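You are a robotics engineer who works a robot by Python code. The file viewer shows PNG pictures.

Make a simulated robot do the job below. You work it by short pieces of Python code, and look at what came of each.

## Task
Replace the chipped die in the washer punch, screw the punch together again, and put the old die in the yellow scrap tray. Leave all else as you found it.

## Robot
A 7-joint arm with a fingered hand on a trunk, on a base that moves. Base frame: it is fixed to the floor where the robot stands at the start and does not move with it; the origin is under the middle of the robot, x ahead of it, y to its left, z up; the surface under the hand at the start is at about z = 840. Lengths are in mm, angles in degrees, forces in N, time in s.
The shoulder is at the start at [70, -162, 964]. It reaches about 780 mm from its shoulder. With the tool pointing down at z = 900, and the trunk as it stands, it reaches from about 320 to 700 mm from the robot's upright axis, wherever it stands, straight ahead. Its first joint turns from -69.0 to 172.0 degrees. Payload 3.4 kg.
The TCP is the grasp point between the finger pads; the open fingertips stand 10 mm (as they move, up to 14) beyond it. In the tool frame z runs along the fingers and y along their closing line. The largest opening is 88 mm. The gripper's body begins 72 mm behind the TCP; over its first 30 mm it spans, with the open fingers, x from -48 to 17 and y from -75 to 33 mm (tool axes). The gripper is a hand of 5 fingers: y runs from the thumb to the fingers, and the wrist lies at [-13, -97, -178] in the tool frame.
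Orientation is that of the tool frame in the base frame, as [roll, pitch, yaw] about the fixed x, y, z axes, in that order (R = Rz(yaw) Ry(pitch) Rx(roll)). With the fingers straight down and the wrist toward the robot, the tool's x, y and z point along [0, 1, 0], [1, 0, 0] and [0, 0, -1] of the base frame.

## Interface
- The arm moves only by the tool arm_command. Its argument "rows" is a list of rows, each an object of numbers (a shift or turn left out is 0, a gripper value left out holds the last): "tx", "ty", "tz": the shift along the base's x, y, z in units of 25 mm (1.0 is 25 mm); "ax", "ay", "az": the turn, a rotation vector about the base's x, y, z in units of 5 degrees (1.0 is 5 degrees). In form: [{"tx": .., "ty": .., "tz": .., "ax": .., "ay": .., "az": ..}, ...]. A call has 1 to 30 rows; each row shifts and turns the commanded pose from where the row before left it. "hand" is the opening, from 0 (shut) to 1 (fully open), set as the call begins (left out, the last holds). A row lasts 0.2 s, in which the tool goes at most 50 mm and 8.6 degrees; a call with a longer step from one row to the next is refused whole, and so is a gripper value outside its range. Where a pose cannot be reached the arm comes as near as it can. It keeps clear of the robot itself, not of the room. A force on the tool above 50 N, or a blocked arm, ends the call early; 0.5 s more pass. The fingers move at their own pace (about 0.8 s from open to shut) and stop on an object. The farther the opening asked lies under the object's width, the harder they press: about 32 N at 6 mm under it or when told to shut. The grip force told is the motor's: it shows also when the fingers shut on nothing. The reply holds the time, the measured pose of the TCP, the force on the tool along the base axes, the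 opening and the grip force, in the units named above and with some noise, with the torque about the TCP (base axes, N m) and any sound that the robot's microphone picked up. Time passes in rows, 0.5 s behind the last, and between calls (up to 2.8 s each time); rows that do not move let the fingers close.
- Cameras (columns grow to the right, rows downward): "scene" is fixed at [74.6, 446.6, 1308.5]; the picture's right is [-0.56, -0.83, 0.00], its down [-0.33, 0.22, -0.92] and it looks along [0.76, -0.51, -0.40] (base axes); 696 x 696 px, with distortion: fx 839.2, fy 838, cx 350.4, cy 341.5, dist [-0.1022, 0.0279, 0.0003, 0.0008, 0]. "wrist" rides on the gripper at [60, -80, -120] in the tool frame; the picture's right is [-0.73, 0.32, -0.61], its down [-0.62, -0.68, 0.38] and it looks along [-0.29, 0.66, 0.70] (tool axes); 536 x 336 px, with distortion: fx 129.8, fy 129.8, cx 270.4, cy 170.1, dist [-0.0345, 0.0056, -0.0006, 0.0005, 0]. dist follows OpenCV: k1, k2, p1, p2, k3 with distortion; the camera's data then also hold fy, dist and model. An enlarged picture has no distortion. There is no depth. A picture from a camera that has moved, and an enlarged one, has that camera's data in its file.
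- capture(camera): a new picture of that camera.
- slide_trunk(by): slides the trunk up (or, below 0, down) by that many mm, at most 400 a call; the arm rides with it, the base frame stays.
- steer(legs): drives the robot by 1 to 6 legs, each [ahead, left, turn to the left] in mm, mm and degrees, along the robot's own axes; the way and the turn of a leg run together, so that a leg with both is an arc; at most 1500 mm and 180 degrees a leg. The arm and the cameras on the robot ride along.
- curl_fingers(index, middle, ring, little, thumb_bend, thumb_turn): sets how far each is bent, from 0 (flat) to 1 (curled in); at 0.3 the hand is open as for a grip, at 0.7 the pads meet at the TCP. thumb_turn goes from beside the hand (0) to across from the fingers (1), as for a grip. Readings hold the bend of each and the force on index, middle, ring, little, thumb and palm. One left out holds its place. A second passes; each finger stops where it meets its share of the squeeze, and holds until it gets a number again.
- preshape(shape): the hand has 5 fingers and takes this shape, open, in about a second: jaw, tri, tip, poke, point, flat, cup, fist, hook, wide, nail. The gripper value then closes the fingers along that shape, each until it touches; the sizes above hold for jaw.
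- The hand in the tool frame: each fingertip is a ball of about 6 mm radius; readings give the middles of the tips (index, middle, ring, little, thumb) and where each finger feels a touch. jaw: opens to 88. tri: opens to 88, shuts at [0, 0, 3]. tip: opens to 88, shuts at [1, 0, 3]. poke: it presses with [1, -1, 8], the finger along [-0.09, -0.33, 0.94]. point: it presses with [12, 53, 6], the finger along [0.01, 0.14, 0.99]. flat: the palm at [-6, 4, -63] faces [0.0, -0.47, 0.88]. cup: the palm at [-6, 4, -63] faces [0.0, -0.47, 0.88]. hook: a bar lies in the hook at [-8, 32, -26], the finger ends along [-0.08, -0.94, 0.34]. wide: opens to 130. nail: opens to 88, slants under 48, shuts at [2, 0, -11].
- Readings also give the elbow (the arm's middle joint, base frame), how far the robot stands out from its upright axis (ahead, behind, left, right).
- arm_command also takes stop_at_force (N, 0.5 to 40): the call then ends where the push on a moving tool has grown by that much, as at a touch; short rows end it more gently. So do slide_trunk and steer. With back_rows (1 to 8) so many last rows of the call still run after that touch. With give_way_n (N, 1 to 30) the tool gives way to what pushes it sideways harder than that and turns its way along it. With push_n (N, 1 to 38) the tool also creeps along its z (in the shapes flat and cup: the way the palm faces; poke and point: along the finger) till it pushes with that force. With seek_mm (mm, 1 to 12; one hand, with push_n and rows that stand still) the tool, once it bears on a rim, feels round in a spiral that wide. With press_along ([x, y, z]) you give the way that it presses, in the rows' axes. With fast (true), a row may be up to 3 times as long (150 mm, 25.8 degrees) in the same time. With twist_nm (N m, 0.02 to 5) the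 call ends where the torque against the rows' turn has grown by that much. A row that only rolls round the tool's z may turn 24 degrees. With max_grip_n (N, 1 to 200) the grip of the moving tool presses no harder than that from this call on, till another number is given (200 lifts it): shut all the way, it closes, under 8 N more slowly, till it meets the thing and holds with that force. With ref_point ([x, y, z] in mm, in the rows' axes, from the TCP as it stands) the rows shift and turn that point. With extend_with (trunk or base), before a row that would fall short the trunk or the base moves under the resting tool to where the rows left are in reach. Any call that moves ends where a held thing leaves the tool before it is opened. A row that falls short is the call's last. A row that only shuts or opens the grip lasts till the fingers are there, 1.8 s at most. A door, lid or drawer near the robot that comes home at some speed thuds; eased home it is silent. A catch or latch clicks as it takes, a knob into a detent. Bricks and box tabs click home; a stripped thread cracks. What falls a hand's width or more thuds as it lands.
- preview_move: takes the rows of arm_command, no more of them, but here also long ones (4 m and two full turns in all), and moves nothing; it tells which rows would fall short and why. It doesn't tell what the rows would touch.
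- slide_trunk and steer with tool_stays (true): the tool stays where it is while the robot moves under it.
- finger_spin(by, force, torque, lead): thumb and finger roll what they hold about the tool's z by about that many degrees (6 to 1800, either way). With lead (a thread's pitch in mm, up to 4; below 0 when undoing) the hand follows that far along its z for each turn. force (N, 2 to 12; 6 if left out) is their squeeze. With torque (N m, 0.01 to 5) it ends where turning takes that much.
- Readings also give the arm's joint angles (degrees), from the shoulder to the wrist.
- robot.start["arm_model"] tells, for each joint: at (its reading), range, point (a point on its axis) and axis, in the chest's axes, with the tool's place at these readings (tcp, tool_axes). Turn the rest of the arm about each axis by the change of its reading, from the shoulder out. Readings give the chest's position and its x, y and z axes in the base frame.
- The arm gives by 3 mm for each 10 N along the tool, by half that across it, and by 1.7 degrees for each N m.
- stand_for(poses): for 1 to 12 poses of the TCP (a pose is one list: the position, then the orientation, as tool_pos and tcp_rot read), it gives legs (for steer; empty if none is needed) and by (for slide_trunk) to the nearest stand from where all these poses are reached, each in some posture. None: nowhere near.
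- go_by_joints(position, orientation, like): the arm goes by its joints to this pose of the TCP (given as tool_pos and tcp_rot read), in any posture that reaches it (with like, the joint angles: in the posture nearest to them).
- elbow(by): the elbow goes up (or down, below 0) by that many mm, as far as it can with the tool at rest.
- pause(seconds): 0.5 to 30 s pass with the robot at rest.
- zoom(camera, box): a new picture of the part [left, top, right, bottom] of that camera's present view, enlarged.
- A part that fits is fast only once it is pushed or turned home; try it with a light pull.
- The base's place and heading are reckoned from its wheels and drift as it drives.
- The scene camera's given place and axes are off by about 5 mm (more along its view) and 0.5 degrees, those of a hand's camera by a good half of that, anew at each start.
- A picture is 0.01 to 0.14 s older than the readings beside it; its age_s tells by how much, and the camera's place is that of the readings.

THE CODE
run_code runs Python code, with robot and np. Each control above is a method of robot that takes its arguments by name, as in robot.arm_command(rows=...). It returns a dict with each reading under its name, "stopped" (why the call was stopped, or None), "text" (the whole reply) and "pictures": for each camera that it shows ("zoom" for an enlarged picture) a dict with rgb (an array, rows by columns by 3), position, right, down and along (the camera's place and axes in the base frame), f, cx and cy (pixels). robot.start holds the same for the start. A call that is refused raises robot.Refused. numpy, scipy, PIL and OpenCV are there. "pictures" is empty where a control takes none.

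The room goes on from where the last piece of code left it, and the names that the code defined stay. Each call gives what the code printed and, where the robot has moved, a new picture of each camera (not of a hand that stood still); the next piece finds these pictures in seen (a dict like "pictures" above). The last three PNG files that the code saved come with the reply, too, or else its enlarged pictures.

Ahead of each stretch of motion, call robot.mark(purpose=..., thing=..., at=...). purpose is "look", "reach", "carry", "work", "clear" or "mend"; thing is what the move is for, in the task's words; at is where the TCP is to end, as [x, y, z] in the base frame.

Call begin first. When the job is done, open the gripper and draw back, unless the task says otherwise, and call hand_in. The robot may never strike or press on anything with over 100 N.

Request:
begin()

```text
The code runs in /workdir/runs/start0.
time_s: 0.0
tool_pos: [532.2, -132.7, 1004.3]
tcp_rot: [-179.8, -0.1, 89.9]
wrist_force: [-0.3, -0.1, -0.7]
moment: [0.0, -0.02, -0.02]
gripper_width: 87.8
gripper_force: 0.0
shape: jaw
bend: [0.3, 0.3, 0.3, 0.3, 0.3, 0.97]
finger forces: [0.0, 0.0, 0.0, 0.0, 0.0, 0.1]
fingertips: [[4.7, 48.9, 1.3], [-8.8, 50.1, 3.2], [-23.0, 50.3, -0.1], [-36.3, 47.9, -17.0], [-0.2, -50.1, 1.2]]
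joint angles: [127.6, 40.2, -99.6, 95.9, 89.5, -80.8, 55.6]
elbow: [277.9, -336.3, 1113.7]
trunk travel left (down, up): [-450.0, 490.0]
robot x, y, heading: [3.9, 0.9, 0.0]
stands out: [596.0, 261.0, 261.0, 410.0]
chest position: [1.3, -2.0, 963.2]
chest axes: [[1.0, 0.0, -0.0008], [0.0, 1.0, 0.0016], [0.0008, -0.0016, 1.0]]
at 0 s; pictures: scene, wrist
```

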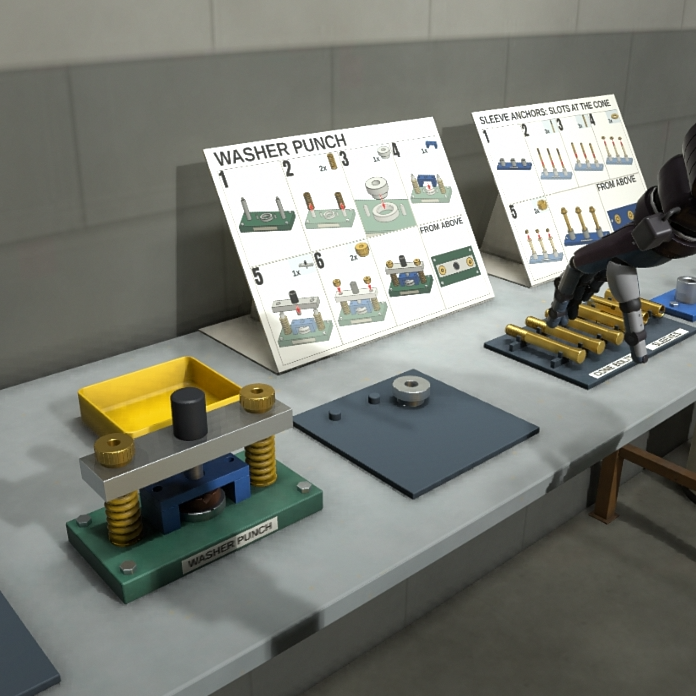

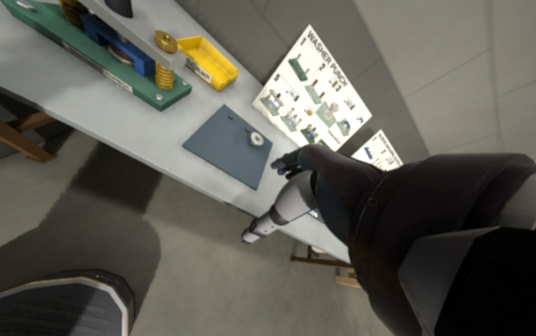

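```python
from PIL import Image
import cv2, json
def save(p,name):
    Image.fromarray(p['rgb']).save(name)
print(robot.start.keys())
print(robot.start['arm_model'])
for k,p in robot.start['pictures'].items():
    print(k,{a:b for a,b in p.items() if a!='rgb'})
z=robot.zoom(camera='scene',box=[200,110,500,380]); save(z['pictures']['zoom'],'a.png')
z=robot.zoom(camera='scene',box=[60,350,330,620]); save(z['pictures']['zoom'],'b.png')
print({a:b for a,b in z['pictures']['zoom'].items() if a!='rgb'}, z['pictures']['zoom']['rgb'].shape)
z=robot.zoom(camera='scene',box=[290,300,550,520]); save(z['pictures']['zoom'],'c.png')
```

```text
dict_keys(['stopped', 'text', 'time_s', 'tool_pos', 'tcp_rot', 'wrist_force', 'moment', 'gripper_width', 'gripper_force', 'shape', 'bend', 'finger forces', 'fingertips', 'joint angles', 'elbow', 'trunk travel left (down, up)', 'robot x, y, heading', 'stands out', 'chest position', 'chest axes', 'pictures', 'arm_model'])
{'at': [127.59, 40.23, -99.6, 95.89, 89.49, -80.81, 55.65], 'range': [[-66.0, 170.0], [-23.0, 147.0], [-147.0, 147.0], [2.0, 144.0], [-164.0, 164.0], [-81.0, 81.0], [-172.0, 172.0]], 'point': [[69.2, -93.6, 0.2], [69.2, -160.2, 0.3], [125.3, -220.0, 43.6], [273.3, -338.0, 151.9], [337.4, -286.0, 183.2], [433.4, -141.2, 219.8], [466.6, -141.3, 175.9]], 'axis': [[0.0, -1.0, 0.0016], [0.6107, -0.0012, -0.7919], [0.6046, -0.6452, 0.4672], [-0.5168, 0.1286, 0.8464], [0.5409, 0.8154, 0.2064], [0.659, -0.5633, 0.4985], [0.6024, -0.0017, -0.7982]], 'slides': [False, False, False, False, False, False, False], 'tcp': [530.4, -129.0, 42.0], 'tool_axes': [[0.0, 1.0, -0.0021], [1.0, 0.0, 0.0007], [0.0007, -0.0021, -1.0]]}
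scene {'position': array([  74.6,  446.6, 1308.5]), 'right': array([-0.5589, -0.8292,  0.    ]), 'down': array([-0.3306,  0.2228, -0.9171]), 'along': array([ 0.7605, -0.5126, -0.3987]), 'f': 839.2, 'cx': 350.4, 'cy': 341.5, 'fy': 838.0, 'dist': array([-0.1022,  0.0279,  0.0003,  0.0008,  0.    ]), 'model': 'radial', 'age_s': 0.065}
wrist {'position': array([ 453.5,  -73.3, 1124.6]), 'right': array([ 0.323 , -0.7274,  0.6054]), 'down': array([-0.6815, -0.6226, -0.3845]), 'along': array([ 0.6566, -0.2884, -0.6969]), 'f': 129.8, 'cx': 270.4, 'cy': 170.1, 'fy': 129.8, 'dist': array([-0.0345,  0.0056, -0.0006,  0.0005,  0.    ]), 'model': 'radial', 'age_s': 0.036}
{'position': array([  74.6,  446.6, 1308.5]), 'right': array([-0.5589, -0.8292,  0.    ]), 'down': array([-0.3306,  0.2228, -0.9171]), 'along': array([ 0.7605, -0.5126, -0.3987]), 'f': 2107.7, 'cx': 747.1, 'cy': -21.3, 'age_s': 0.065} (696, 696, 3)
at 0 s; pictures: a.png, b.png, c.png
```

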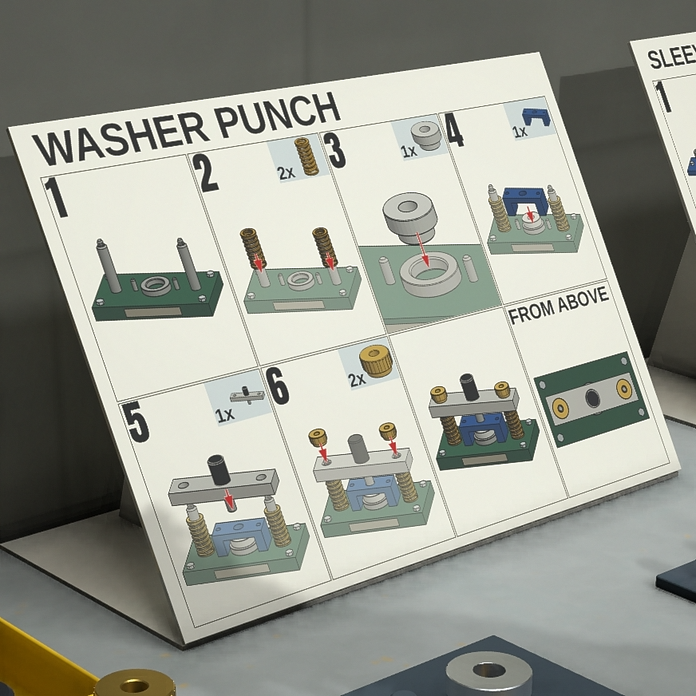

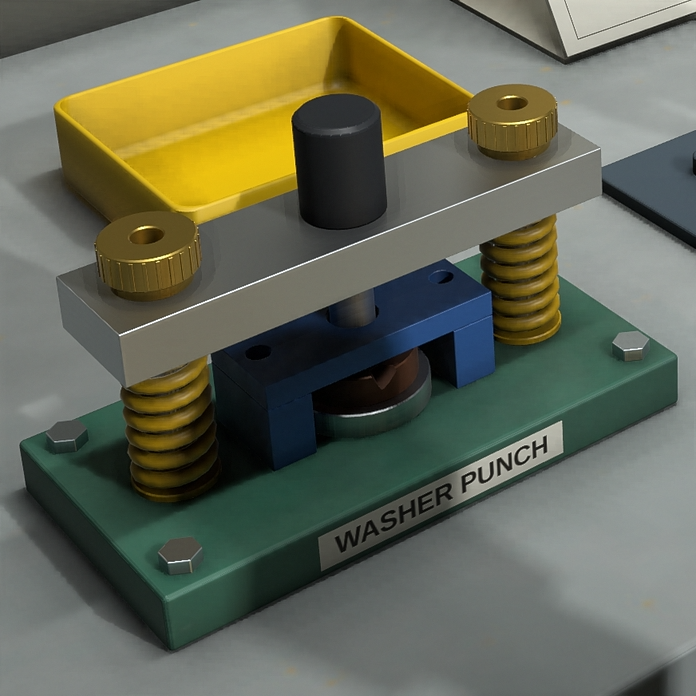

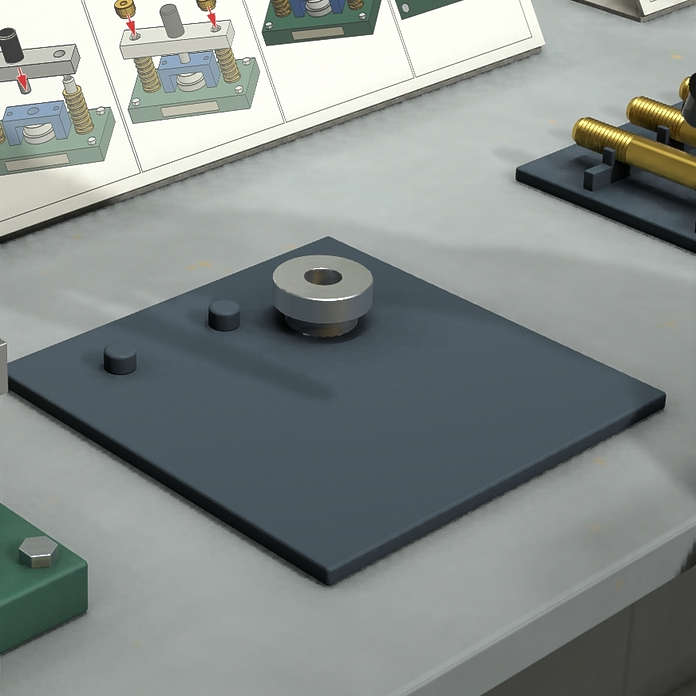

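```python
z=robot.zoom(camera='scene',box=[230,150,360,280]); save(z['pictures']['zoom'],'a.png')
z=robot.zoom(camera='scene',box=[345,130,475,260]); save(z['pictures']['zoom'],'b.png')
z=robot.zoom(camera='scene',box=[260,230,400,370]); save(z['pictures']['zoom'],'c.png')
```

```text
at 0 s; pictures: a.png, b.png, c.png
```

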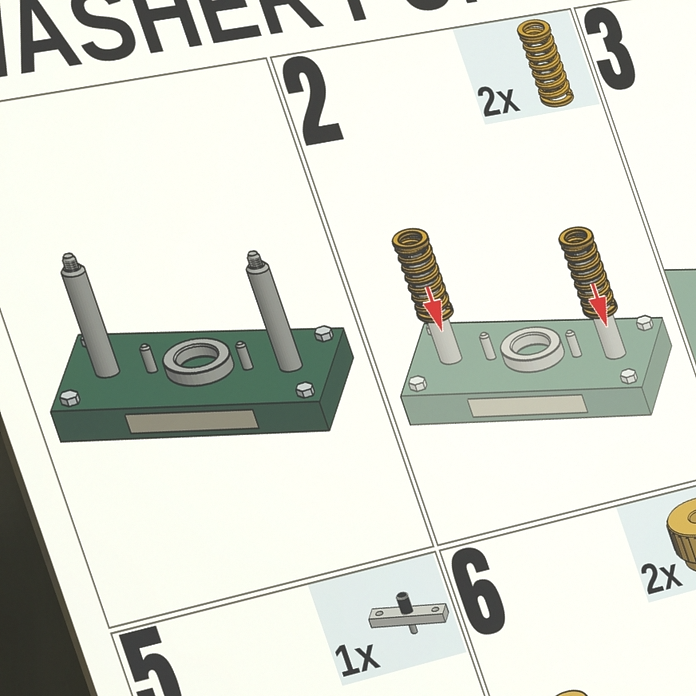

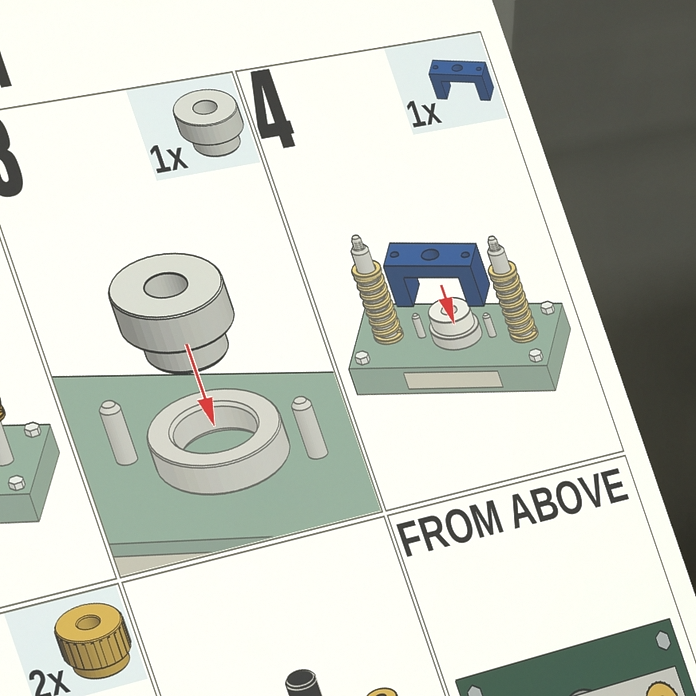

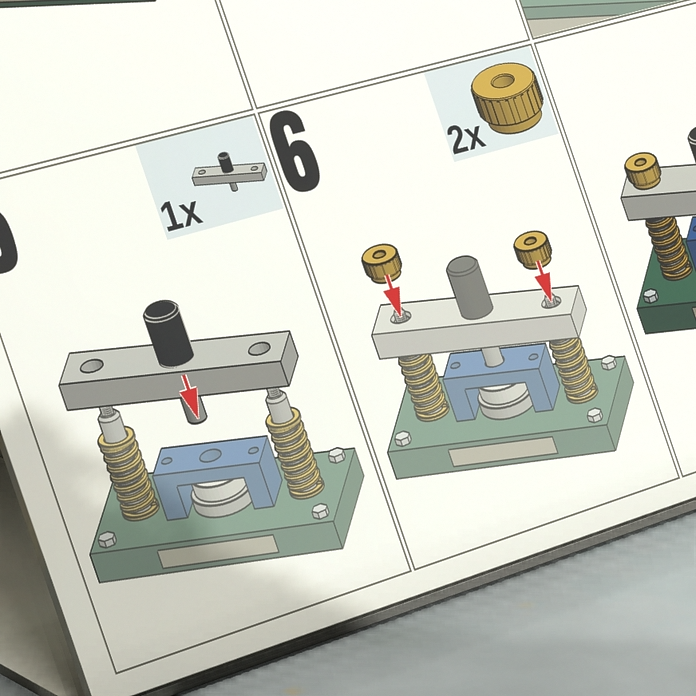

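```python
z=robot.zoom(camera='scene',box=[375,205,495,325]); save(z['pictures']['zoom'],'a.png')
z=robot.zoom(camera='scene',box=[135,430,265,560]); save(z['pictures']['zoom'],'b.png')
z=robot.zoom(camera='wrist',box=[0,0,280,200]); save(z['pictures']['zoom'],'c.png')
print({a:b for a,b in z['pictures']['zoom'].items() if a!='rgb'}, z['pictures']['zoom']['rgb'].shape)
```

```text
{'position': array([ 453.5,  -73.3, 1124.6]), 'right': array([ 0.323 , -0.7274,  0.6054]), 'down': array([-0.6815, -0.6226, -0.3845]), 'along': array([ 0.6566, -0.2884, -0.6969]), 'f': 204.3, 'cx': 457.6, 'cy': 282.1, 'age_s': 0.036} (332, 536, 3)
at 0 s; pictures: a.png, b.png, c.png
```

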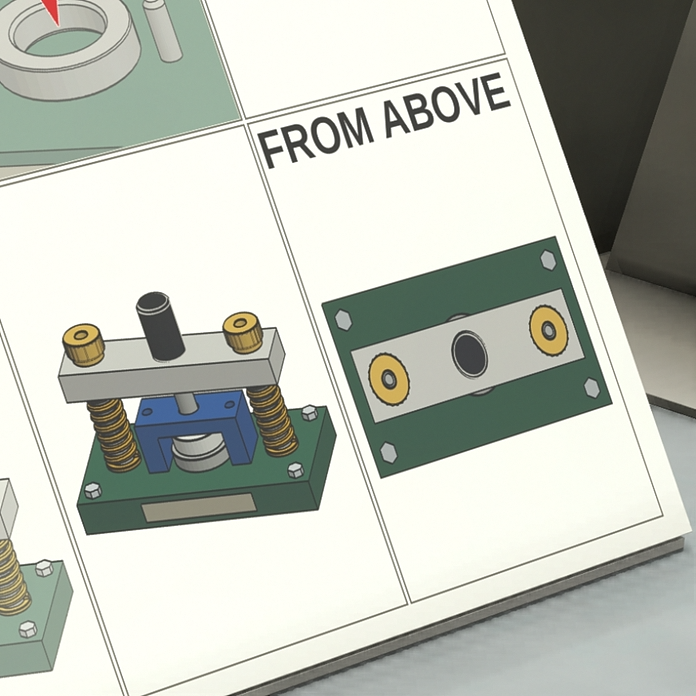

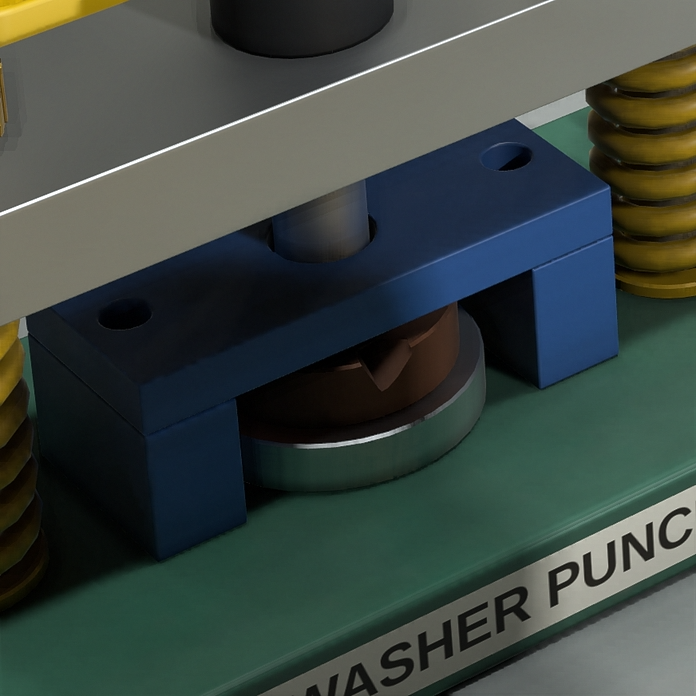

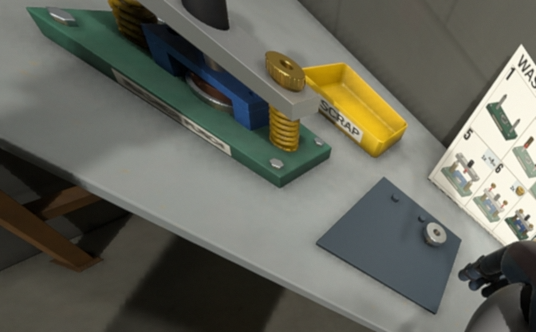

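```python
from scipy.spatial.transform import Rotation as Rot
from scipy.optimize import least_squares
def ray(p,u,v):
    f=p['f']; fy=p.get('fy',f)
    if p.get('dist') is not None:
        K=np.array([[f,0,p['cx']],[0,fy,p['cy']],[0,0,1.]])
        x,y=cv2.undistortPointsIter(np.array([[[u,v]]],float),K,np.array(p['dist'],float),None,None,(3,100,1e-9))[0,0]
    else:
        x,y=(u-p['cx'])/f,(v-p['cy'])/fy
    d=np.array(p['along'])+x*np.array(p['right'])+y*np.array(p['down'])
    return np.array(p['position'],float),d/np.linalg.norm(d)
def onz(p,u,v,z):
    o,d=ray(p,u,v); return o+d*(z-o[2])/d[2]
def proj(p,X):
    X=np.atleast_2d(np.array(X,float))-np.array(p['position'])
    c=np.stack([X@p['right'],X@p['down'],X@p['along']],1)
    x,y=c[:,0]/c[:,2],c[:,1]/c[:,2]
    f=p['f']; fy=p.get('fy',f)
    if p.get('dist') is not None:
        k1,k2,p1,p2,k3=p['dist']; r2=x*x+y*y; s=1+k1*r2+k2*r2**2+k3*r2**3
        x,y=x*s+2*p1*x*y+p2*(r2+2*x*x), y*s+p1*(r2+2*y*y)+2*p2*x*y
    return np.stack([f*x+p['cx'],fy*y+p['cy']],1)
def tri(*rs):
    A=np.zeros((3,3));b=np.zeros(3)
    for o,d in rs:
        M=np.eye(3)-np.outer(d,d);A+=M;b+=M@o
    X=np.linalg.solve(A,b)
    return X,[round(float(np.linalg.norm(np.cross(X-o,d))),2) for o,d in rs]
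np.set_printoptions(precision=2,suppress=True,linewidth=160)
def Z(cam,box,name=None):
    p=robot.zoom(camera=cam,box=box)['pictures']['zoom']
    if name: save(p,name)
    return p
SB=Z('scene',[60,350,330,620]); SC=Z('scene',[290,300,550,520]); 
W0=Z('wrist',[0,0,280,200])
S0=robot.start['pictures']['scene']; WS=robot.start['pictures']['wrist']
print('mat corners')
for a,b in [((329,583),(317,246)),((665,407),(435,315)),((329,237),(461,238))]:
    print(tri(ray(SC,*a),ray(W0,*b)), onz(SC,*a,840))
print('die top',tri(ray(SC,322,276),ray(W0,436,233)))
print('nut R',tri(ray(SB,512,103),ray(W0,287,67)))
print('bolt FR',tri(ray(SB,631,341),ray(W0,277,162)))
print('bolt FL',tri(ray(SB,181,550),ray(W0,62,15)))
print('base FR bottom',tri(ray(SB,677,403),ray(W0,281,188)))
for q in [(170,651),(677,403),(24,487)]: print(onz(SB,*q,840))
W1=Z('wrist',[100,10,250,120],'a.png')
W2=Z('wrist',[170,90,290,200],'b.png')
W3=Z('wrist',[0,0,150,110],'c.png')
```

```text
mat corners
(array([604.19,  14.09, 844.83]), [2.17, 2.17]) [612.69   9.35 840.  ]
(array([ 624.6 , -175.91,  849.11]), [0.58, 0.58]) [ 636.21 -188.23  840.  ]
(array([ 811.76, -146.27,  859.56]), [1.9, 1.9]) [ 847.61 -173.77  840.  ]
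die top (array([750.79, -95.67, 876.63]), [3.75, 3.75])
nut R (array([689.62, 133.84, 958.1 ]), [3.29, 3.29])
bolt FR (array([650.13, 109.73, 870.68]), [1.54, 1.54])
bolt FL (array([628.35, 290.95, 869.2 ]), [2.19, 2.19])
base FR bottom (array([640.69,  96.17, 843.85]), [1.0, 1.0])
[622.3  301.22 840.  ]
[646.88  93.07 840.  ]
[734.05 314.8  840.  ]
at 0 s; pictures: a.png, b.png, c.png
```

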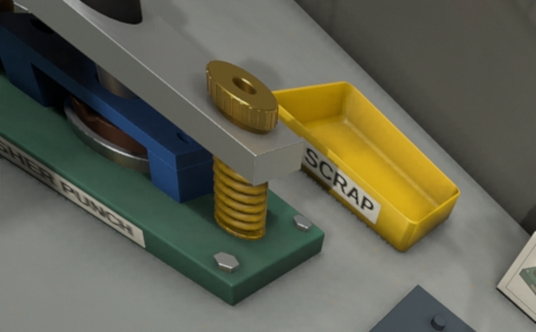

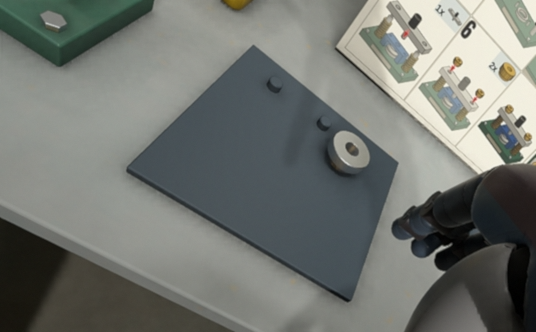

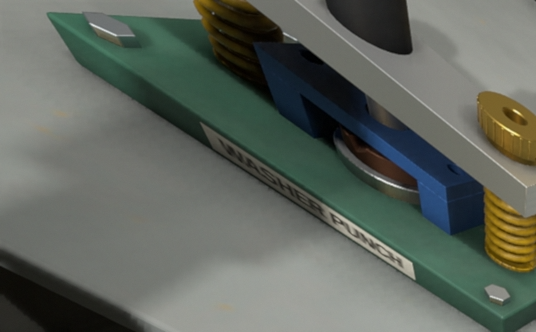

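```python
def grid(p,name,pts=None,step=50):
    im=p['rgb'].copy()
    if pts is not None:
        for q in np.atleast_2d(pts):
            cv2.circle(im,(int(round(q[0]*16)),int(round(q[1]*16))),24,(255,0,0),-1,cv2.LINE_AA,4)
    Image.fromarray(im).save(name)
SL=Z('scene',[70,410,190,530],'a.png')
SR=Z('scene',[195,365,315,485],'b.png')
SD=Z('scene',[320,340,440,460],'c.png')
```

```text
at 0 s; pictures: a.png, b.png, c.png
```

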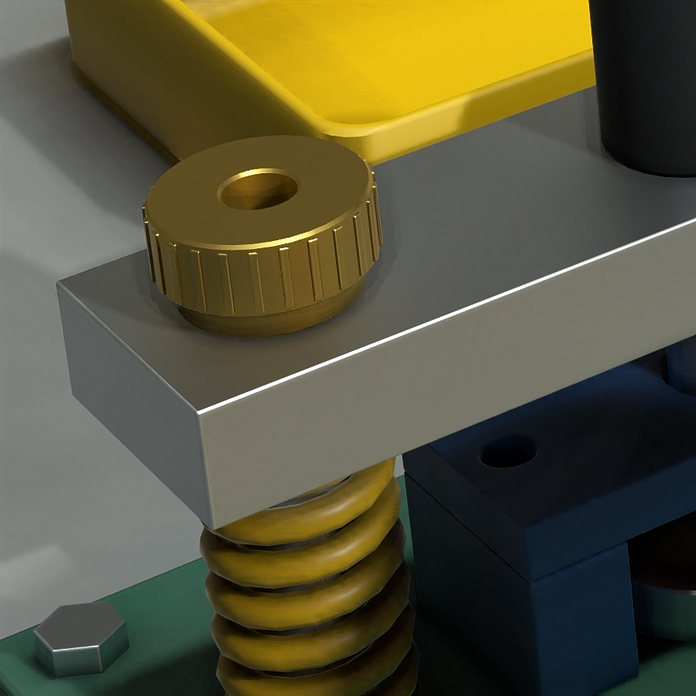

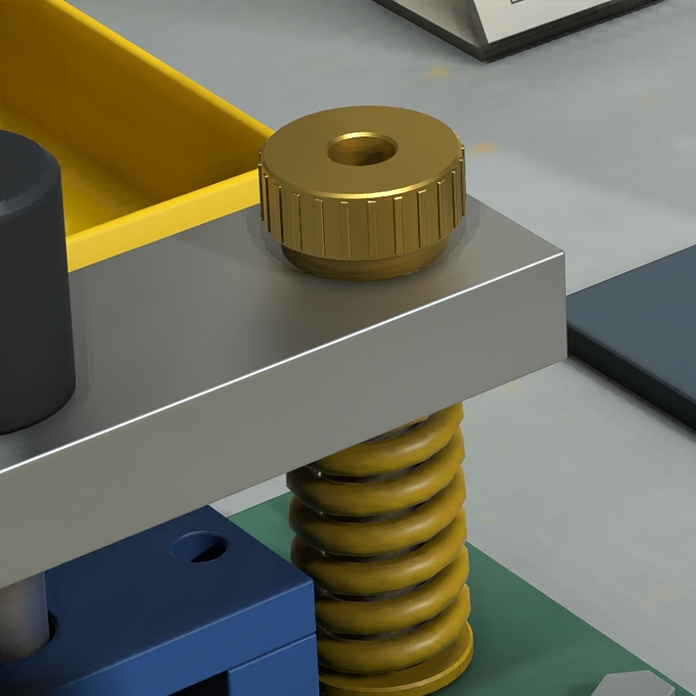

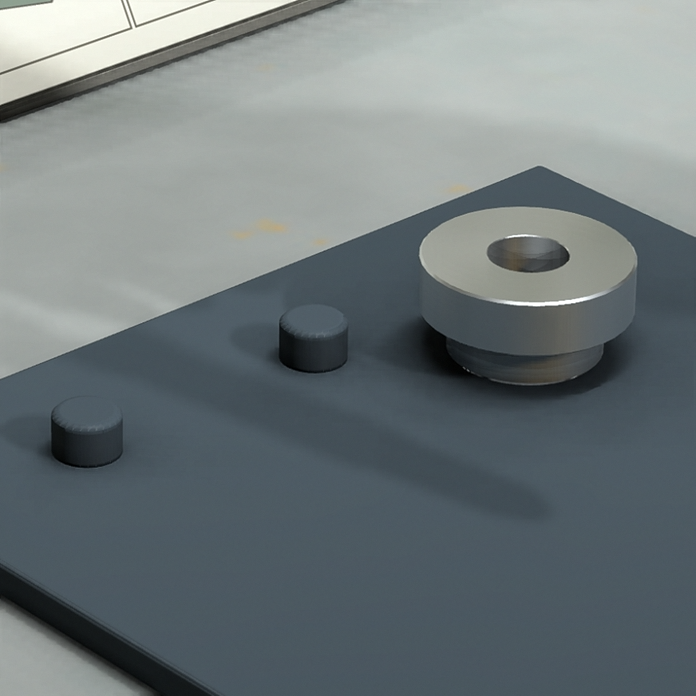

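```python
SM=Z('scene',[135,430,265,560])
names=['x','y','th','Lb','Wb','Hb','Lp','Wp','zp0','zp1','dp','zn','Ls','Ws','zs','dh','Li','zi','zk']
x0=np.array([690,205,7,105,56,20,95,22,80,100,70,118,50,20,55,38,30,45,140.])
def P2W(q,u,v,w,zt=840):
    t=np.radians(q['th']); U=np.array([np.sin(t),-np.cos(t),0]); V=np.array([np.cos(t),np.sin(t),0])
    return np.array([q['x'],q['y'],zt])+u*U+v*V+np.array([0,0,w])
def obs_scene(q):
    g=lambda k:q[k]
    return [(SB,(-g('Lb'),-g('Wb'),g('Hb')),(165,598),.5),(SB,(-g('Lb'),-g('Wb'),0),(170,651),.5),(SB,(g('Lb'),-g('Wb'),g('Hb')),(678,358),.5),(SB,(g('Lb'),-g('Wb'),0),(677,403),.5),
    (SB,(-g('Lb'),g('Wb'),g('Hb')),(18,441),.5),(SB,(-g('Lb'),g('Wb'),0),(24,487),.5),
    (SL,(-g('Lp'),-g('Wp'),g('zp1')),(199,413),1),(SL,(-g('Lp'),-g('Wp'),g('zp0')),(213,530),1),(SL,(-g('Lp'),g('Wp'),g('zp1')),(56,283),1),(SL,(-g('Lp'),g('Wp'),g('zp0')),(73,396),1),
    (SR,(g('Lp'),-g('Wp'),g('zp1')),(565,253),1),(SR,(g('Lp'),-g('Wp'),g('zp0')),(567,357),1),
    (SL,(-g('dp'),0,g('zn')),(259,189),1),(SR,(g('dp'),0,g('zn')),(362,149),1),
    (SM,(-g('Ls'),-g('Ws'),g('zs')),(141,390),1),(SM,(-g('Ls'),-g('Ws'),g('Hb')),(160,560),1),(SM,(g('Ls'),-g('Ws'),g('zs')),(610,186),1),(SM,(g('Ls'),-g('Ws'),g('Hb')),(618,356),1),
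    (SM,(-g('Ls'),g('Ws'),g('zs')),(27,316),.3),(SM,(-g('dh'),0,g('zs')),(125,314),1),(SM,(g('dh'),0,g('zs')),(506,156),1),
    (SM,(-g('Li'),-g('Ws'),g('zi')),(237,400),1),(SM,(-g('Li'),-g('Ws'),g('Hb')),(246,522),1),(SM,(g('Li'),-g('Ws'),g('zi')),(532,268),1),(SM,(g('Li'),-g('Ws'),g('Hb')),(540,388),1),
    (SB,(0,0,g('zk')),(337,115),.5)]
def res(x):
    q=dict(zip(names,x))
    return np.concatenate([(proj(p,P2W(q,*m))[0]-uv)*w for p,m,uv,w in obs_scene(q)])
r=least_squares(res,x0); Q=dict(zip(names,r.x))
print({k:round(v,1) for k,v in Q.items()}); print(r.fun)
def dia(p,X,w): return w/p['f']*((X-p['position'])@p['along'])
print('nut dia',dia(SL,P2W(Q,-Q['dp'],0,Q['zn']),231),dia(SR,P2W(Q,Q['dp'],0,Q['zn']),203),'hole',dia(SR,P2W(Q,Q['dp'],0,Q['zn']),64),'collar',dia(SR,P2W(Q,Q['dp'],0,Q['zn']-15),170))
print('shank',dia(SB,P2W(Q,0,0,Q['zk']),90),'punch',dia(SM,P2W(Q,0,0,Q['zs']),96),'hole',dia(SM,P2W(Q,0,0,Q['zs']),112))
X=onz(SD,528,254,872); print(X,dia(SD,X,218),dia(SD,X,82),dia(SD,X,158))
for uv in [(87,451),(314,357),(525,350)]: print(onz(SD,*uv,846))
for uv in [(329,583),(665,407),(10,390)]: print('mat',onz(SC,*uv,840))
print('matfar',onz(SC,329,237,846))
```

```text
{'x': np.float64(690.1), 'y': np.float64(202.6), 'th': np.float64(7.1), 'Lb': np.float64(105.6), 'Wb': np.float64(55.7), 'Hb': np.float64(20.9), 'Lp': np.float64(95.7), 'Wp': np.float64(23.3), 'zp0': np.float64(79.6), 'zp1': np.float64(99.2), 'dp': np.float64(72.8), 'zn': np.float64(116.6), 'Ls': np.float64(46.2), 'Ws': np.float64(19.7), 'zs': np.float64(55.6), 'dh': np.float64(37.9), 'Li': np.float64(29.5), 'zi': np.float64(45.7), 'zk': np.float64(136.1)}
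[ 0.36  0.57  1.43  0.02  0.78 -2.18  1.63 -1.56  0.46 -0.19  1.47  0.99 -1.24  1.02  0.98  0.    0.32  0.18  0.35 -0.67 -0.67 -1.15  0.63  0.48 -1.04  0.42
 -1.56 -0.22 -0.65 -3.62 -0.63  1.78 -0.82  1.08  0.59 -2.45 -0.8  -9.16  0.95  2.52  1.11  2.94 -1.76 -1.44  1.36 -0.12  0.81  1.62  0.59  0.92 -0.75  0.07]
nut dia 33.82980319145463 32.73638389107158 hole 10.320830389303355 collar 27.625614341024853
shank 30.987176329159215 punch 16.56041211158343 hole 19.320480796847338
[ 764.16 -103.99  872.  ] 44.131596385057655 16.59995827327857 31.98528545339041
[784.64 -10.63 846.  ]
[792.15 -71.12 846.  ]
[ 770.38 -108.98  846.  ]
mat [612.69   9.35 840.  ]
mat [ 636.21 -188.23  840.  ]
mat [803.2   33.44 840.  ]
matfar [ 837.71 -165.82  846.  ]
at 0 s; pictures: 020_zoom.png
```

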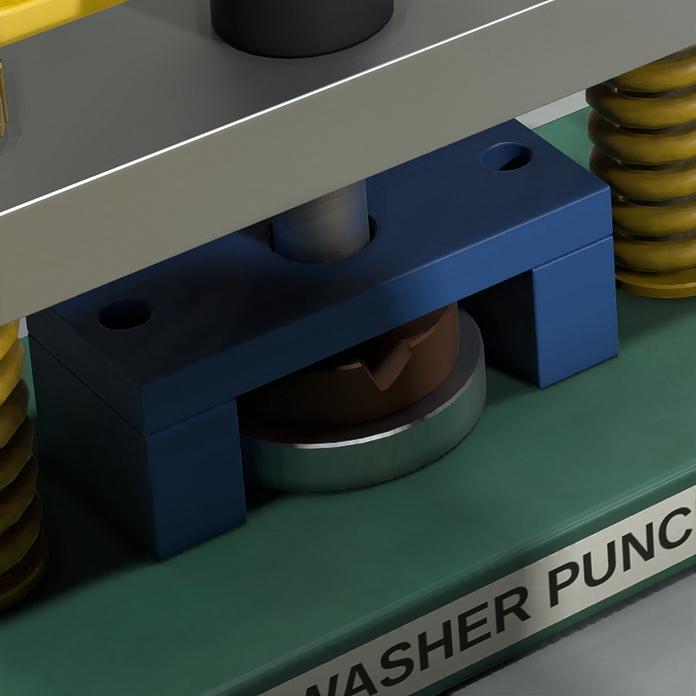

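```python
ST=Z('scene',[70,330,260,520],'a.png')
for uv in [(112,696),(400,570),(620,460),(696,400)]: pass
SE=Z('scene',[150,380,696,696],'b.png')
am=robot.start['arm_model']
AX=np.array(am['axis'],float); AX/=np.linalg.norm(AX,axis=1)[:,None]; PT=np.array(am['point'],float); AT=np.array(am['at']); RG=np.array(am['range'])
def fk(q):
    R=np.eye(3); t=np.zeros(3); pts=[]
    for i in range(7):
        pts.append(R@PT[i]+t)
        Ri=Rot.from_rotvec(AX[i]*np.radians(q[i]-AT[i])).as_matrix()
        t=R@(PT[i]-Ri@PT[i])+t; R=R@Ri
    return R@np.array(am['tcp'])+t, R@np.array(am['tool_axes']).T, np.array(pts)
print(fk(AT))
def Rtool(yaw): return Rot.from_euler('xyz',[180,0,yaw],degrees=True).as_matrix()
def ik(p,R,q0=AT):
    mid=RG.mean(1); half=(RG[:,1]-RG[:,0])/2
    def f(q):
        a,b,_=fk(q)
        return np.concatenate([(a-p),300*Rot.from_matrix(b@R.T).as_rotvec(),1.0*((q-mid)/half)**3])
    r=least_squares(f,np.clip(q0,RG[:,0]+.1,RG[:,1]-.1),bounds=(RG[:,0],RG[:,1]))
    return r.x,np.linalg.norm(r.fun[:6])
tg={'nutL':(681,275,950),'nutR':(699,130,950),'lift':(690,203,1010),'die':(690,203,875),'tray':(890,200,885),'mat':(660,-40,855),'new':(765,-104,865)}
for bx,by,h,cz in [(240,150,0,1150),(240,220,0,1150),(240,150,0,1250),(240,220,7,1200),(240,100,15,1200)]:
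    Rb=Rot.from_euler('z',h,degrees=True).as_matrix()
    print(bx,by,h,cz)
    for k,v in tg.items():
        q,e=ik(Rb.T@(np.array(v)-[bx,by,cz]),Rb.T@Rtool(97))
        print('  ',k,q.round(0),round(e,1),(Rb@fk(q)[2][3]+[bx,by,cz]).round(0))
```

```text
(array([ 530.4, -129. ,   42. ]), array([[ 0.,  1.,  0.],
       [ 1.,  0., -0.],
       [-0.,  0., -1.]]), array([[  69.2,  -93.6,    0.2],
       [  69.2, -160.2,    0.3],
       [ 125.3, -220. ,   43.6],
       [ 273.3, -338. ,  151.9],
       [ 337.4, -286. ,  183.2],
       [ 433.4, -141.2,  219.8],
       [ 466.6, -141.3,  175.9]]))
240 150 0 1150
   nutL [ 115.   -2. -119.  109.   66.  -64.  114.] 0.0 [ 594.   28. 1268.]
   nutR [ 113.   27. -121.  125.   55.  -64.  103.] 0.0 [ 580. -126. 1248.]
   lift [ 124.   12. -119.  118.   71.  -62.  105.] 0.0 [ 571.  -51. 1312.]
   die [ 102.   10. -123.  115.   47.  -67.  115.] 0.0 [ 614.  -40. 1197.]
   tray [ 83.   5. -96.  57.  57. -57.  58.] 0.0 [ 617.  -11. 1109.]
   mat [ 67.  68. -92. 132.  32. -63.  72.] 0.0 [ 439. -286. 1094.]
   new [ 68.  64. -82. 105.  52. -51.  45.] 0.0 [ 459. -276. 1093.]
240 220 0 1150
   nutL [ 116.   10. -122.  120.   60.  -64.  114.] 0.0 [ 593.   32. 1272.]
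   nutR [ 109.   43. -118.  129.   52.  -65.   91.] 0.0 [ 543. -134. 1216.]
   lift [ 124.   27. -120.  126.   67.  -63.  100.] 0.0 [ 556.  -57. 1298.]
   die [  99.   25. -123.  123.   41.  -68.  109.] 0.0 [ 598.  -50. 1182.]
   tray [ 83.  17. -96.  67.  57. -55.  56.] 0.0 [ 610.   -4. 1111.]
   mat [ 48.  79. -71. 127.  40. -52.  56.] 0.0 [ 380. -238. 1100.]
   new [ 60.  70. -73.  97.  62. -46.  28.] 0.0 [ 429. -220. 1092.]
240 150 0 1250
   nutL [  96.   -3. -122.  103.   49.  -69.  117.] 0.0 [ 616.   32. 1270.]
   nutR [  93.   27. -120.  119.   37.  -68.  105.] 0.0 [ 597. -127. 1249.]
   lift [ 108.   10. -123.  117.   53.  -65.  114.] 0.0 [ 607.  -41. 1332.]
   die [  79.   12. -119.  105.   30.  -71.  109.] 0.0 [ 608.  -52. 1178.]
   tray [ 66.  -1. -83.  42.  41. -50.  49.] 0.0 [ 593.   22. 1130.]
   mat [ 38.  61. -75. 119.  17. -56.  68.] 0.0 [ 422. -267. 1118.]
   new [ 46.  57. -70.  94.  41. -44.  43.] 0.0 [ 455. -254. 1125.]
240 220 7 1200
   nutL [ 109.   16. -127.  123.   49.  -68.  122.] 0.0 [ 626.   42. 1283.]
   nutR [  97.   54. -115.  132.   40.  -69.   92.] 0.0 [ 558. -139. 1212.]
   lift [ 117.   34. -125.  132.   55.  -67.  107.] 0.0 [ 591.  -54. 1310.]
   die [  87.   35. -120.  123.   30.  -72.  108.] 0.0 [ 611.  -54. 1173.]
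   tray [ 75.  27. -92.  71.  48. -54.  59.] 0.0 [ 619.   -9. 1125.]
   mat [ 18.  84. -53. 124.  26. -44.  66.] 0.0 [ 399. -229. 1152.]
   new [ 37.  75. -58.  96.  57. -38.  30.] 0.0 [ 437. -212. 1129.]
240 100 15 1200
   nutL [ 109.    3. -126.  109.   61.  -67.  125.] 0.0 [ 634.   47. 1287.]
   nutR [ 108.   33. -129.  129.   45.  -71.  117.] 0.0 [ 641. -114. 1267.]
   lift [ 121.   17. -127.  122.   64.  -66.  120.] 0.0 [ 626.  -34. 1339.]
   die [  95.   17. -128.  114.   41.  -72.  125.] 0.0 [ 658.  -23. 1209.]
   tray [ 78.  19. -97.  64.  48. -57.  70.] 0.0 [ 651.  -32. 1132.]
   mat [ 39.  75. -77. 135.  16. -66.  85.] 0.0 [ 492. -300. 1122.]
   new [ 42.  76. -67. 112.  37. -48.  62.] 0.0 [ 496. -302. 1134.]
at 0 s; pictures: a.png, b.png
```

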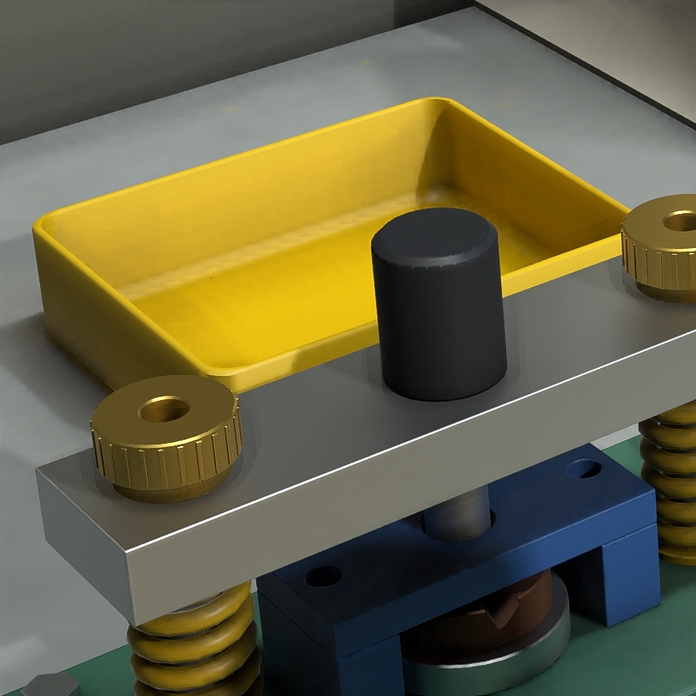

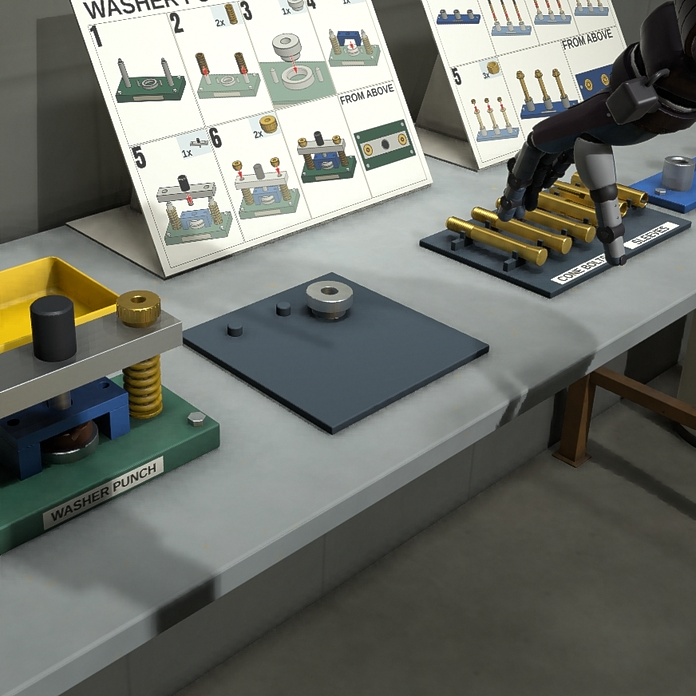

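```python
def W2P(q,X,zt=840):
    t=np.radians(q['th']); U=np.array([np.sin(t),-np.cos(t),0]); V=np.array([np.cos(t),np.sin(t),0])
    d=np.array(X)-[q['x'],q['y'],zt]; return np.array([d@U,d@V,d[2]])
for uv in [(20,682),(220,572),(500,412),(690,302)]: print('edge',onz(SE,*uv,840))
b=onz(ST,47,338,840); print('tray bottom BL',b)
for h in (30,33,36,39):
    print(h,[W2P(Q,onz(ST,*uv,840+h)).round(0) for uv in [(27,222),(440,93),(217,399),(645,222)]], proj(ST,b+[0,0,h]))
for a,b in [((440,97),(457,188)),((33,222),(347,82))]:
    X,e=tri(ray(ST,*a),ray(W1,*b)); print(X,e,W2P(Q,X))
for uv in [(165,278),(431,185),(67,226)]: print('card',onz(SE,*uv,840))
st=robot.start
Rt=Rot.from_euler('xyz',st['tcp_rot'],degrees=True).as_matrix()
tips=np.array(st['tool_pos'])+np.array(st['fingertips'])@Rt.T
SH=Z('scene',[535,255,665,385]); grid(SH,'a.png',proj(SH,tips)); print(proj(SH,tips))
WH=Z('wrist',[225,135,345,255]); grid(WH,'b.png',proj(WH,tips)); print(proj(WH,tips))
print(robot.stand_for(poses=[list(v)+[180,0,97] for v in tg.values()]))
```

```text
edge [516.07 310.07 840.  ]
edge [528.85 167.09 840.  ]
edge [ 560.46 -123.32  840.  ]
edge [ 594.97 -425.58  840.  ]
tray bottom BL [946.52 233.63 840.  ]
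30 [array([  9., 281.,  30.]), array([162., 281.,  30.]), array([  2., 138.,  30.]), array([159., 150.,  30.])] [[ 34.87 254.51]]
33 [array([  7., 276.,  33.]), array([159., 275.,  33.]), array([ -0., 133.,  33.]), array([156., 145.,  33.])] [[ 33.63 246.05]]
36 [array([  4., 270.,  36.]), array([155., 270.,  36.]), array([ -3., 128.,  36.]), array([152., 140.,  36.])] [[ 32.38 237.56]]
39 [array([  2., 264.,  39.]), array([152., 264.,  39.]), array([ -5., 123.,  39.]), array([149., 135.,  39.])] [[ 31.13 229.05]]
[942.3   95.22 886.59] [4.09, 4.09] [137.81 236.92  46.59]
[931.81 235.75 883.71] [4.23, 4.23] [ -2.93 243.93  43.71]
card [933.87 -20.94 840.  ]
card [ 983.29 -439.78  840.  ]
card [1119.35    4.76  840.  ]
[[ 88.93 379.42]
 [134.56 371.53]
 [188.75 338.9 ]
 [257.44 243.94]
 [549.53 558.52]]
[[241.1   84.5 ]
 [257.32 100.27]
 [279.62 113.85]
 [319.14 121.33]
 [166.07 283.27]]
{'stopped': None, 'text': 'legs: [[300.0, 225.0, 0.0]]\nby: 0.0', 'legs': [[300.0, 225.0, 0.0]], 'by': 0.0, 'pictures': {}}
at 0 s; pictures: scene, wrist, a.png, b.png
```

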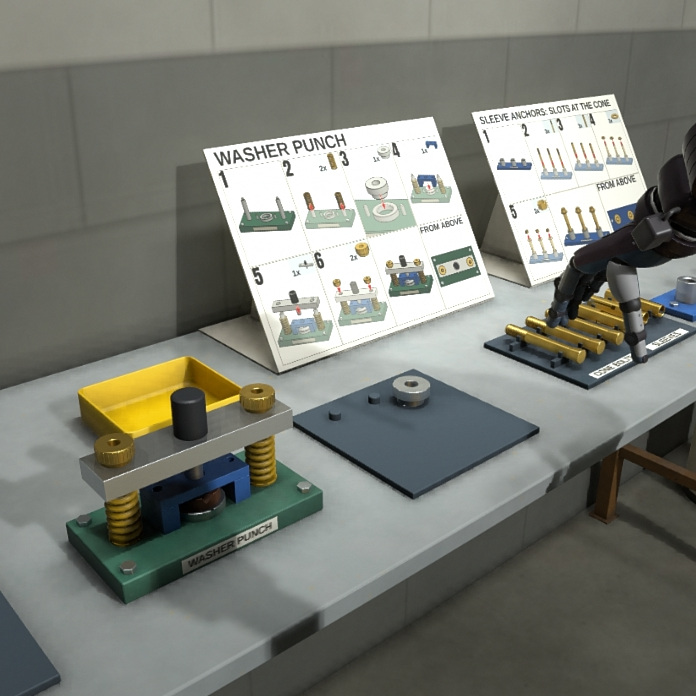

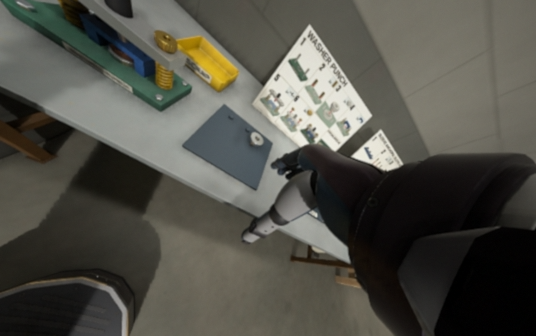

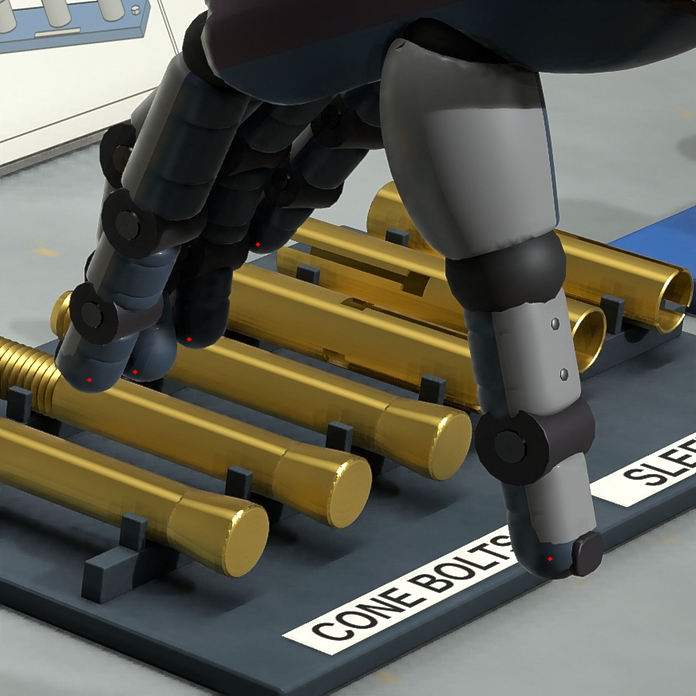

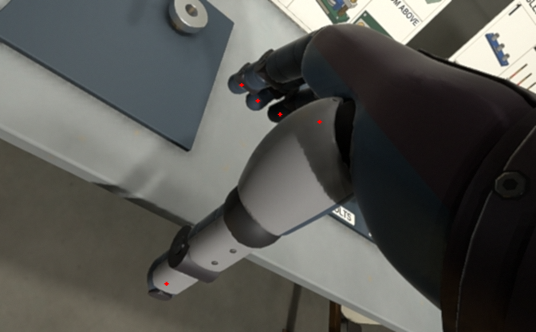

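```python
for uv in [(56,157),(44,162),(292,263),(340,283)]: print('foot',onz(WS,*uv,0))
print('scene foot',onz(S0,605,523,0))
tg={'nutL':(681,275,950),'nutR':(699,130,950),'liftL':(681,275,1000),'lift':(690,203,1010),'die':(690,203,875),'tray':(846,146,893),'trayup':(846,146,1000),'tdie':(920,110,865),'mat':(650,-20,855),'new':(765,-104,865)}
for bx,by,h,cz in [(230,170,0,1050),(230,170,0,1110),(230,170,0,1170)]:
    Rb=Rot.from_euler('z',h,degrees=True).as_matrix()
    print(bx,by,h,cz)
    for k,v in tg.items():
        q,e=ik(Rb.T@(np.array(v)-[bx,by,cz]),Rb.T@Rtool(97))
        print('  ',k,q.round(0),round(e,1),(Rb@fk(q)[2][3]+[bx,by,cz]).round(0))
WF=Z('wrist',[0,90,240,336],'a.png')
```

```text
foot [560.41 614.47   0.  ]
foot [518.71 614.16   0.  ]
foot [  728.81 -1185.96     0.  ]
foot [  807.07 -2061.08     0.  ]
scene foot [ 1200.24 -1120.54     0.  ]
230 170 0 1050
   nutL [ 129.    4. -115.  108.   83.  -62.  100.] 0.0 [ 548.   14. 1235.]
   nutR [ 127.   32. -117.  122.   75.  -63.   87.] 0.0 [ 527. -133. 1205.]
   liftL [ 135.    5. -113.  104.   92.  -63.   92.] 0.0 [ 528.    8. 1260.]
   lift [ 136.   18. -114.  112.   90.  -63.   87.] 0.0 [ 518.  -63. 1258.]
   die [ 118.   16. -120.  119.   63.  -63.  106.] 0.0 [ 574.  -50. 1180.]
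   tray [ 103.   22. -107.   83.   71.  -59.   63.] 0.0 [ 590.  -81. 1111.]
   trayup [ 117.   20. -110.   77.   89.  -62.   53.] 0.0 [ 570.  -68. 1180.]
   tdie [ 92.  17. -95.  55.  72. -56.  39.] 0.0 [ 603.  -53. 1056.]
   mat [  99.   70. -105.  138.   53.  -67.   69.] 0.0 [ 428. -272. 1064.]
   new [ 91.  67. -92. 104.  69. -57.  37.] 0.0 [ 446. -264. 1051.]
230 170 0 1110
   nutL [ 121.    2. -118.  110.   72.  -63.  108.] 0.0 [ 572.   22. 1257.]
   nutR [ 118.   32. -119.  124.   62.  -63.   95.] 0.0 [ 550. -131. 1227.]
   liftL [ 128.    4. -115.  109.   81.  -62.  101.] 0.0 [ 552.   16. 1290.]
   lift [ 129.   17. -117.  117.   78.  -62.   96.] 0.0 [ 544.  -58. 1289.]
   die [ 108.   15. -122.  118.   52.  -65.  111.] 0.0 [ 594.  -45. 1190.]
   tray [  94.   22. -105.   82.   62.  -58.   65.] 0.0 [ 595.  -82. 1125.]
   trayup [ 110.   21. -109.   81.   79.  -60.   59.] 0.0 [ 582.  -77. 1203.]
   tdie [ 83.  16. -90.  53.  64. -53.  39.] 0.0 [ 601.  -48. 1072.]
   mat [ 80.  70. -98. 135.  40. -65.  71.] 0.0 [ 431. -270. 1083.]
   new [ 76.  66. -85. 103.  60. -53.  39.] 0.0 [ 446. -261. 1076.]
230 170 0 1170
   nutL [ 111.    1. -120.  110.   61.  -65.  113.] 0.0 [ 593.   29. 1268.]
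   nutR [ 107.   31. -120.  124.   50.  -65.   99.] 0.0 [ 568. -130. 1239.]
   liftL [ 119.    2. -118.  110.   70.  -63.  109.] 0.0 [ 576.   24. 1310.]
   lift [ 120.   16. -120.  119.   66.  -62.  104.] 0.0 [ 569.  -52. 1311.]
   die [  96.   15. -122.  114.   42.  -67.  111.] 0.0 [ 604.  -46. 1188.]
   tray [  84.   22. -100.   79.   52.  -57.   66.] 0.0 [ 594.  -79. 1133.]
   trayup [ 101.   22. -107.   83.   69.  -58.   64.] 0.0 [ 591.  -82. 1221.]
   tdie [ 74.  13. -82.  46.  55. -50.  35.] 0.0 [ 595.  -33. 1087.]
   mat [ 61.  67. -89. 130.  29. -62.  71.] 0.0 [ 427. -264. 1100.]
   new [ 62.  63. -78.  99.  53. -48.  39.] 0.0 [ 447. -254. 1099.]
at 0 s; pictures: a.png
```

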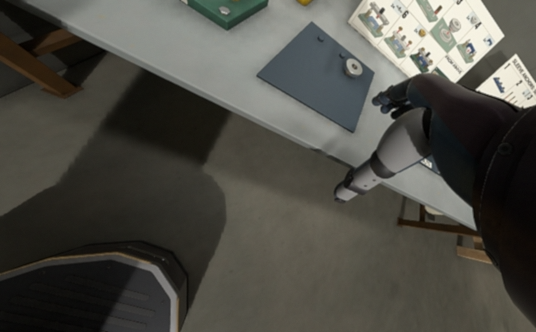

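```python
LOG=[]
def show(r,keys=('stopped','time_s','tool_pos','tcp_rot','wrist_force','moment','gripper_width','gripper_force','finger forces','joint angles')):
    global last
    last=r; LOG.append({k:v for k,v in r.items() if k!='pictures'})
    print(' | '.join(f"{k}: {r.get(k)}" for k in keys))
    known=set(robot.start.keys())
    ex={k:v for k,v in r.items() if k not in known}
    if ex: print('   extra',ex)
    return r
robot.mark(purpose='reach',thing='right nut of the washer punch',at=[757,32,1004])
r=show(robot.steer(legs=[[225,165,0]])); print(r['text'])
r=show(robot.slide_trunk(by=130,tool_stays=True)); print(r['text'])
```

```text
stopped: None | time_s: 2.3 | tool_pos: [758.9, 37.9, 1004.3] | tcp_rot: [-179.9, -0.1, 90.3] | wrist_force: [-0.7, -0.5, 0.0] | moment: [-0.02, 0.01, -0.03] | gripper_width: 87.8 | gripper_force: 0.1 | finger forces: [0.1, 0.1, 0.0, 0.0, 0.0, 0.1] | joint angles: [127.6, 40.2, -99.6, 95.8, 89.6, -80.8, 55.6]
time_s: 2.3
tool_pos: [758.9, 37.9, 1004.3]
tcp_rot: [-179.9, -0.1, 90.3]
wrist_force: [-0.7, -0.5, 0.0]
moment: [-0.02, 0.01, -0.03]
gripper_width: 87.8
gripper_force: 0.1
shape: jaw
bend: [0.3, 0.3, 0.3, 0.3, 0.3, 0.97]
finger forces: [0.1, 0.1, 0.0, 0.0, 0.0, 0.1]
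fingertips: [[4.7, 48.9, 1.3], [-8.8, 50.1, 3.2], [-23.0, 50.3, -0.1], [-36.3, 47.9, -17.0], [-0.2, -50.1, 1.2]]
joint angles: [127.6, 40.2, -99.6, 95.8, 89.6, -80.8, 55.6]
elbow: [503.6, -170.4, 1116.7]
trunk travel left (down, up): [-450.0, 490.0]
robot x, y, heading: [225.5, 163.0, 0.3]
stands out: [596.0, 261.0, 261.0, 410.0]
chest position: [226.8, 166.4, 963.6]
chest axes: [[1.0, 0.0069, -0.0011], [-0.0069, 1.0, 0.0014], [0.0011, -0.0014, 1.0]]
stopped: None | time_s: 4.9 | tool_pos: [758.5, 37.5, 1003.8] | tcp_rot: [-179.9, -0.1, 90.3] | wrist_force: [-0.2, -0.6, 0.0] | moment: [0.0, 0.0, 0.0] | gripper_width: 87.8 | gripper_force: 0.1 | finger forces: [0.1, 0.1, 0.1, 0.0, 0.0, 0.0] | joint angles: [116.5, 44.9, -106.7, 110.0, 74.1, -70.3, 69.0]
time_s: 4.9
tool_pos: [758.5, 37.5, 1003.8]
tcp_rot: [-179.9, -0.1, 90.3]
wrist_force: [-0.2, -0.6, 0.0]
moment: [0.0, 0.0, 0.0]
gripper_width: 87.8
gripper_force: 0.1
shape: jaw
bend: [0.3, 0.3, 0.3, 0.3, 0.3, 0.97]
finger forces: [0.1, 0.1, 0.1, 0.0, 0.0, 0.0]
fingertips: [[4.7, 48.9, 1.3], [-8.8, 50.1, 3.2], [-23.0, 50.3, -0.1], [-36.3, 47.9, -17.0], [-0.2, -50.1, 1.2]]
joint angles: [116.5, 44.9, -106.7, 110.0, 74.1, -70.3, 69.0]
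elbow: [514.6, -188.4, 1190.9]
trunk travel left (down, up): [-580.0, 360.0]
robot x, y, heading: [225.5, 163.0, 0.3]
stands out: [596.0, 261.0, 261.0, 431.0]
chest position: [228.7, 165.3, 1092.9]
chest axes: [[1.0, 0.0068, -0.0009], [-0.0068, 1.0, 0.0016], [0.0009, -0.0016, 1.0]]
at 5 s; pictures: scene, wrist
```

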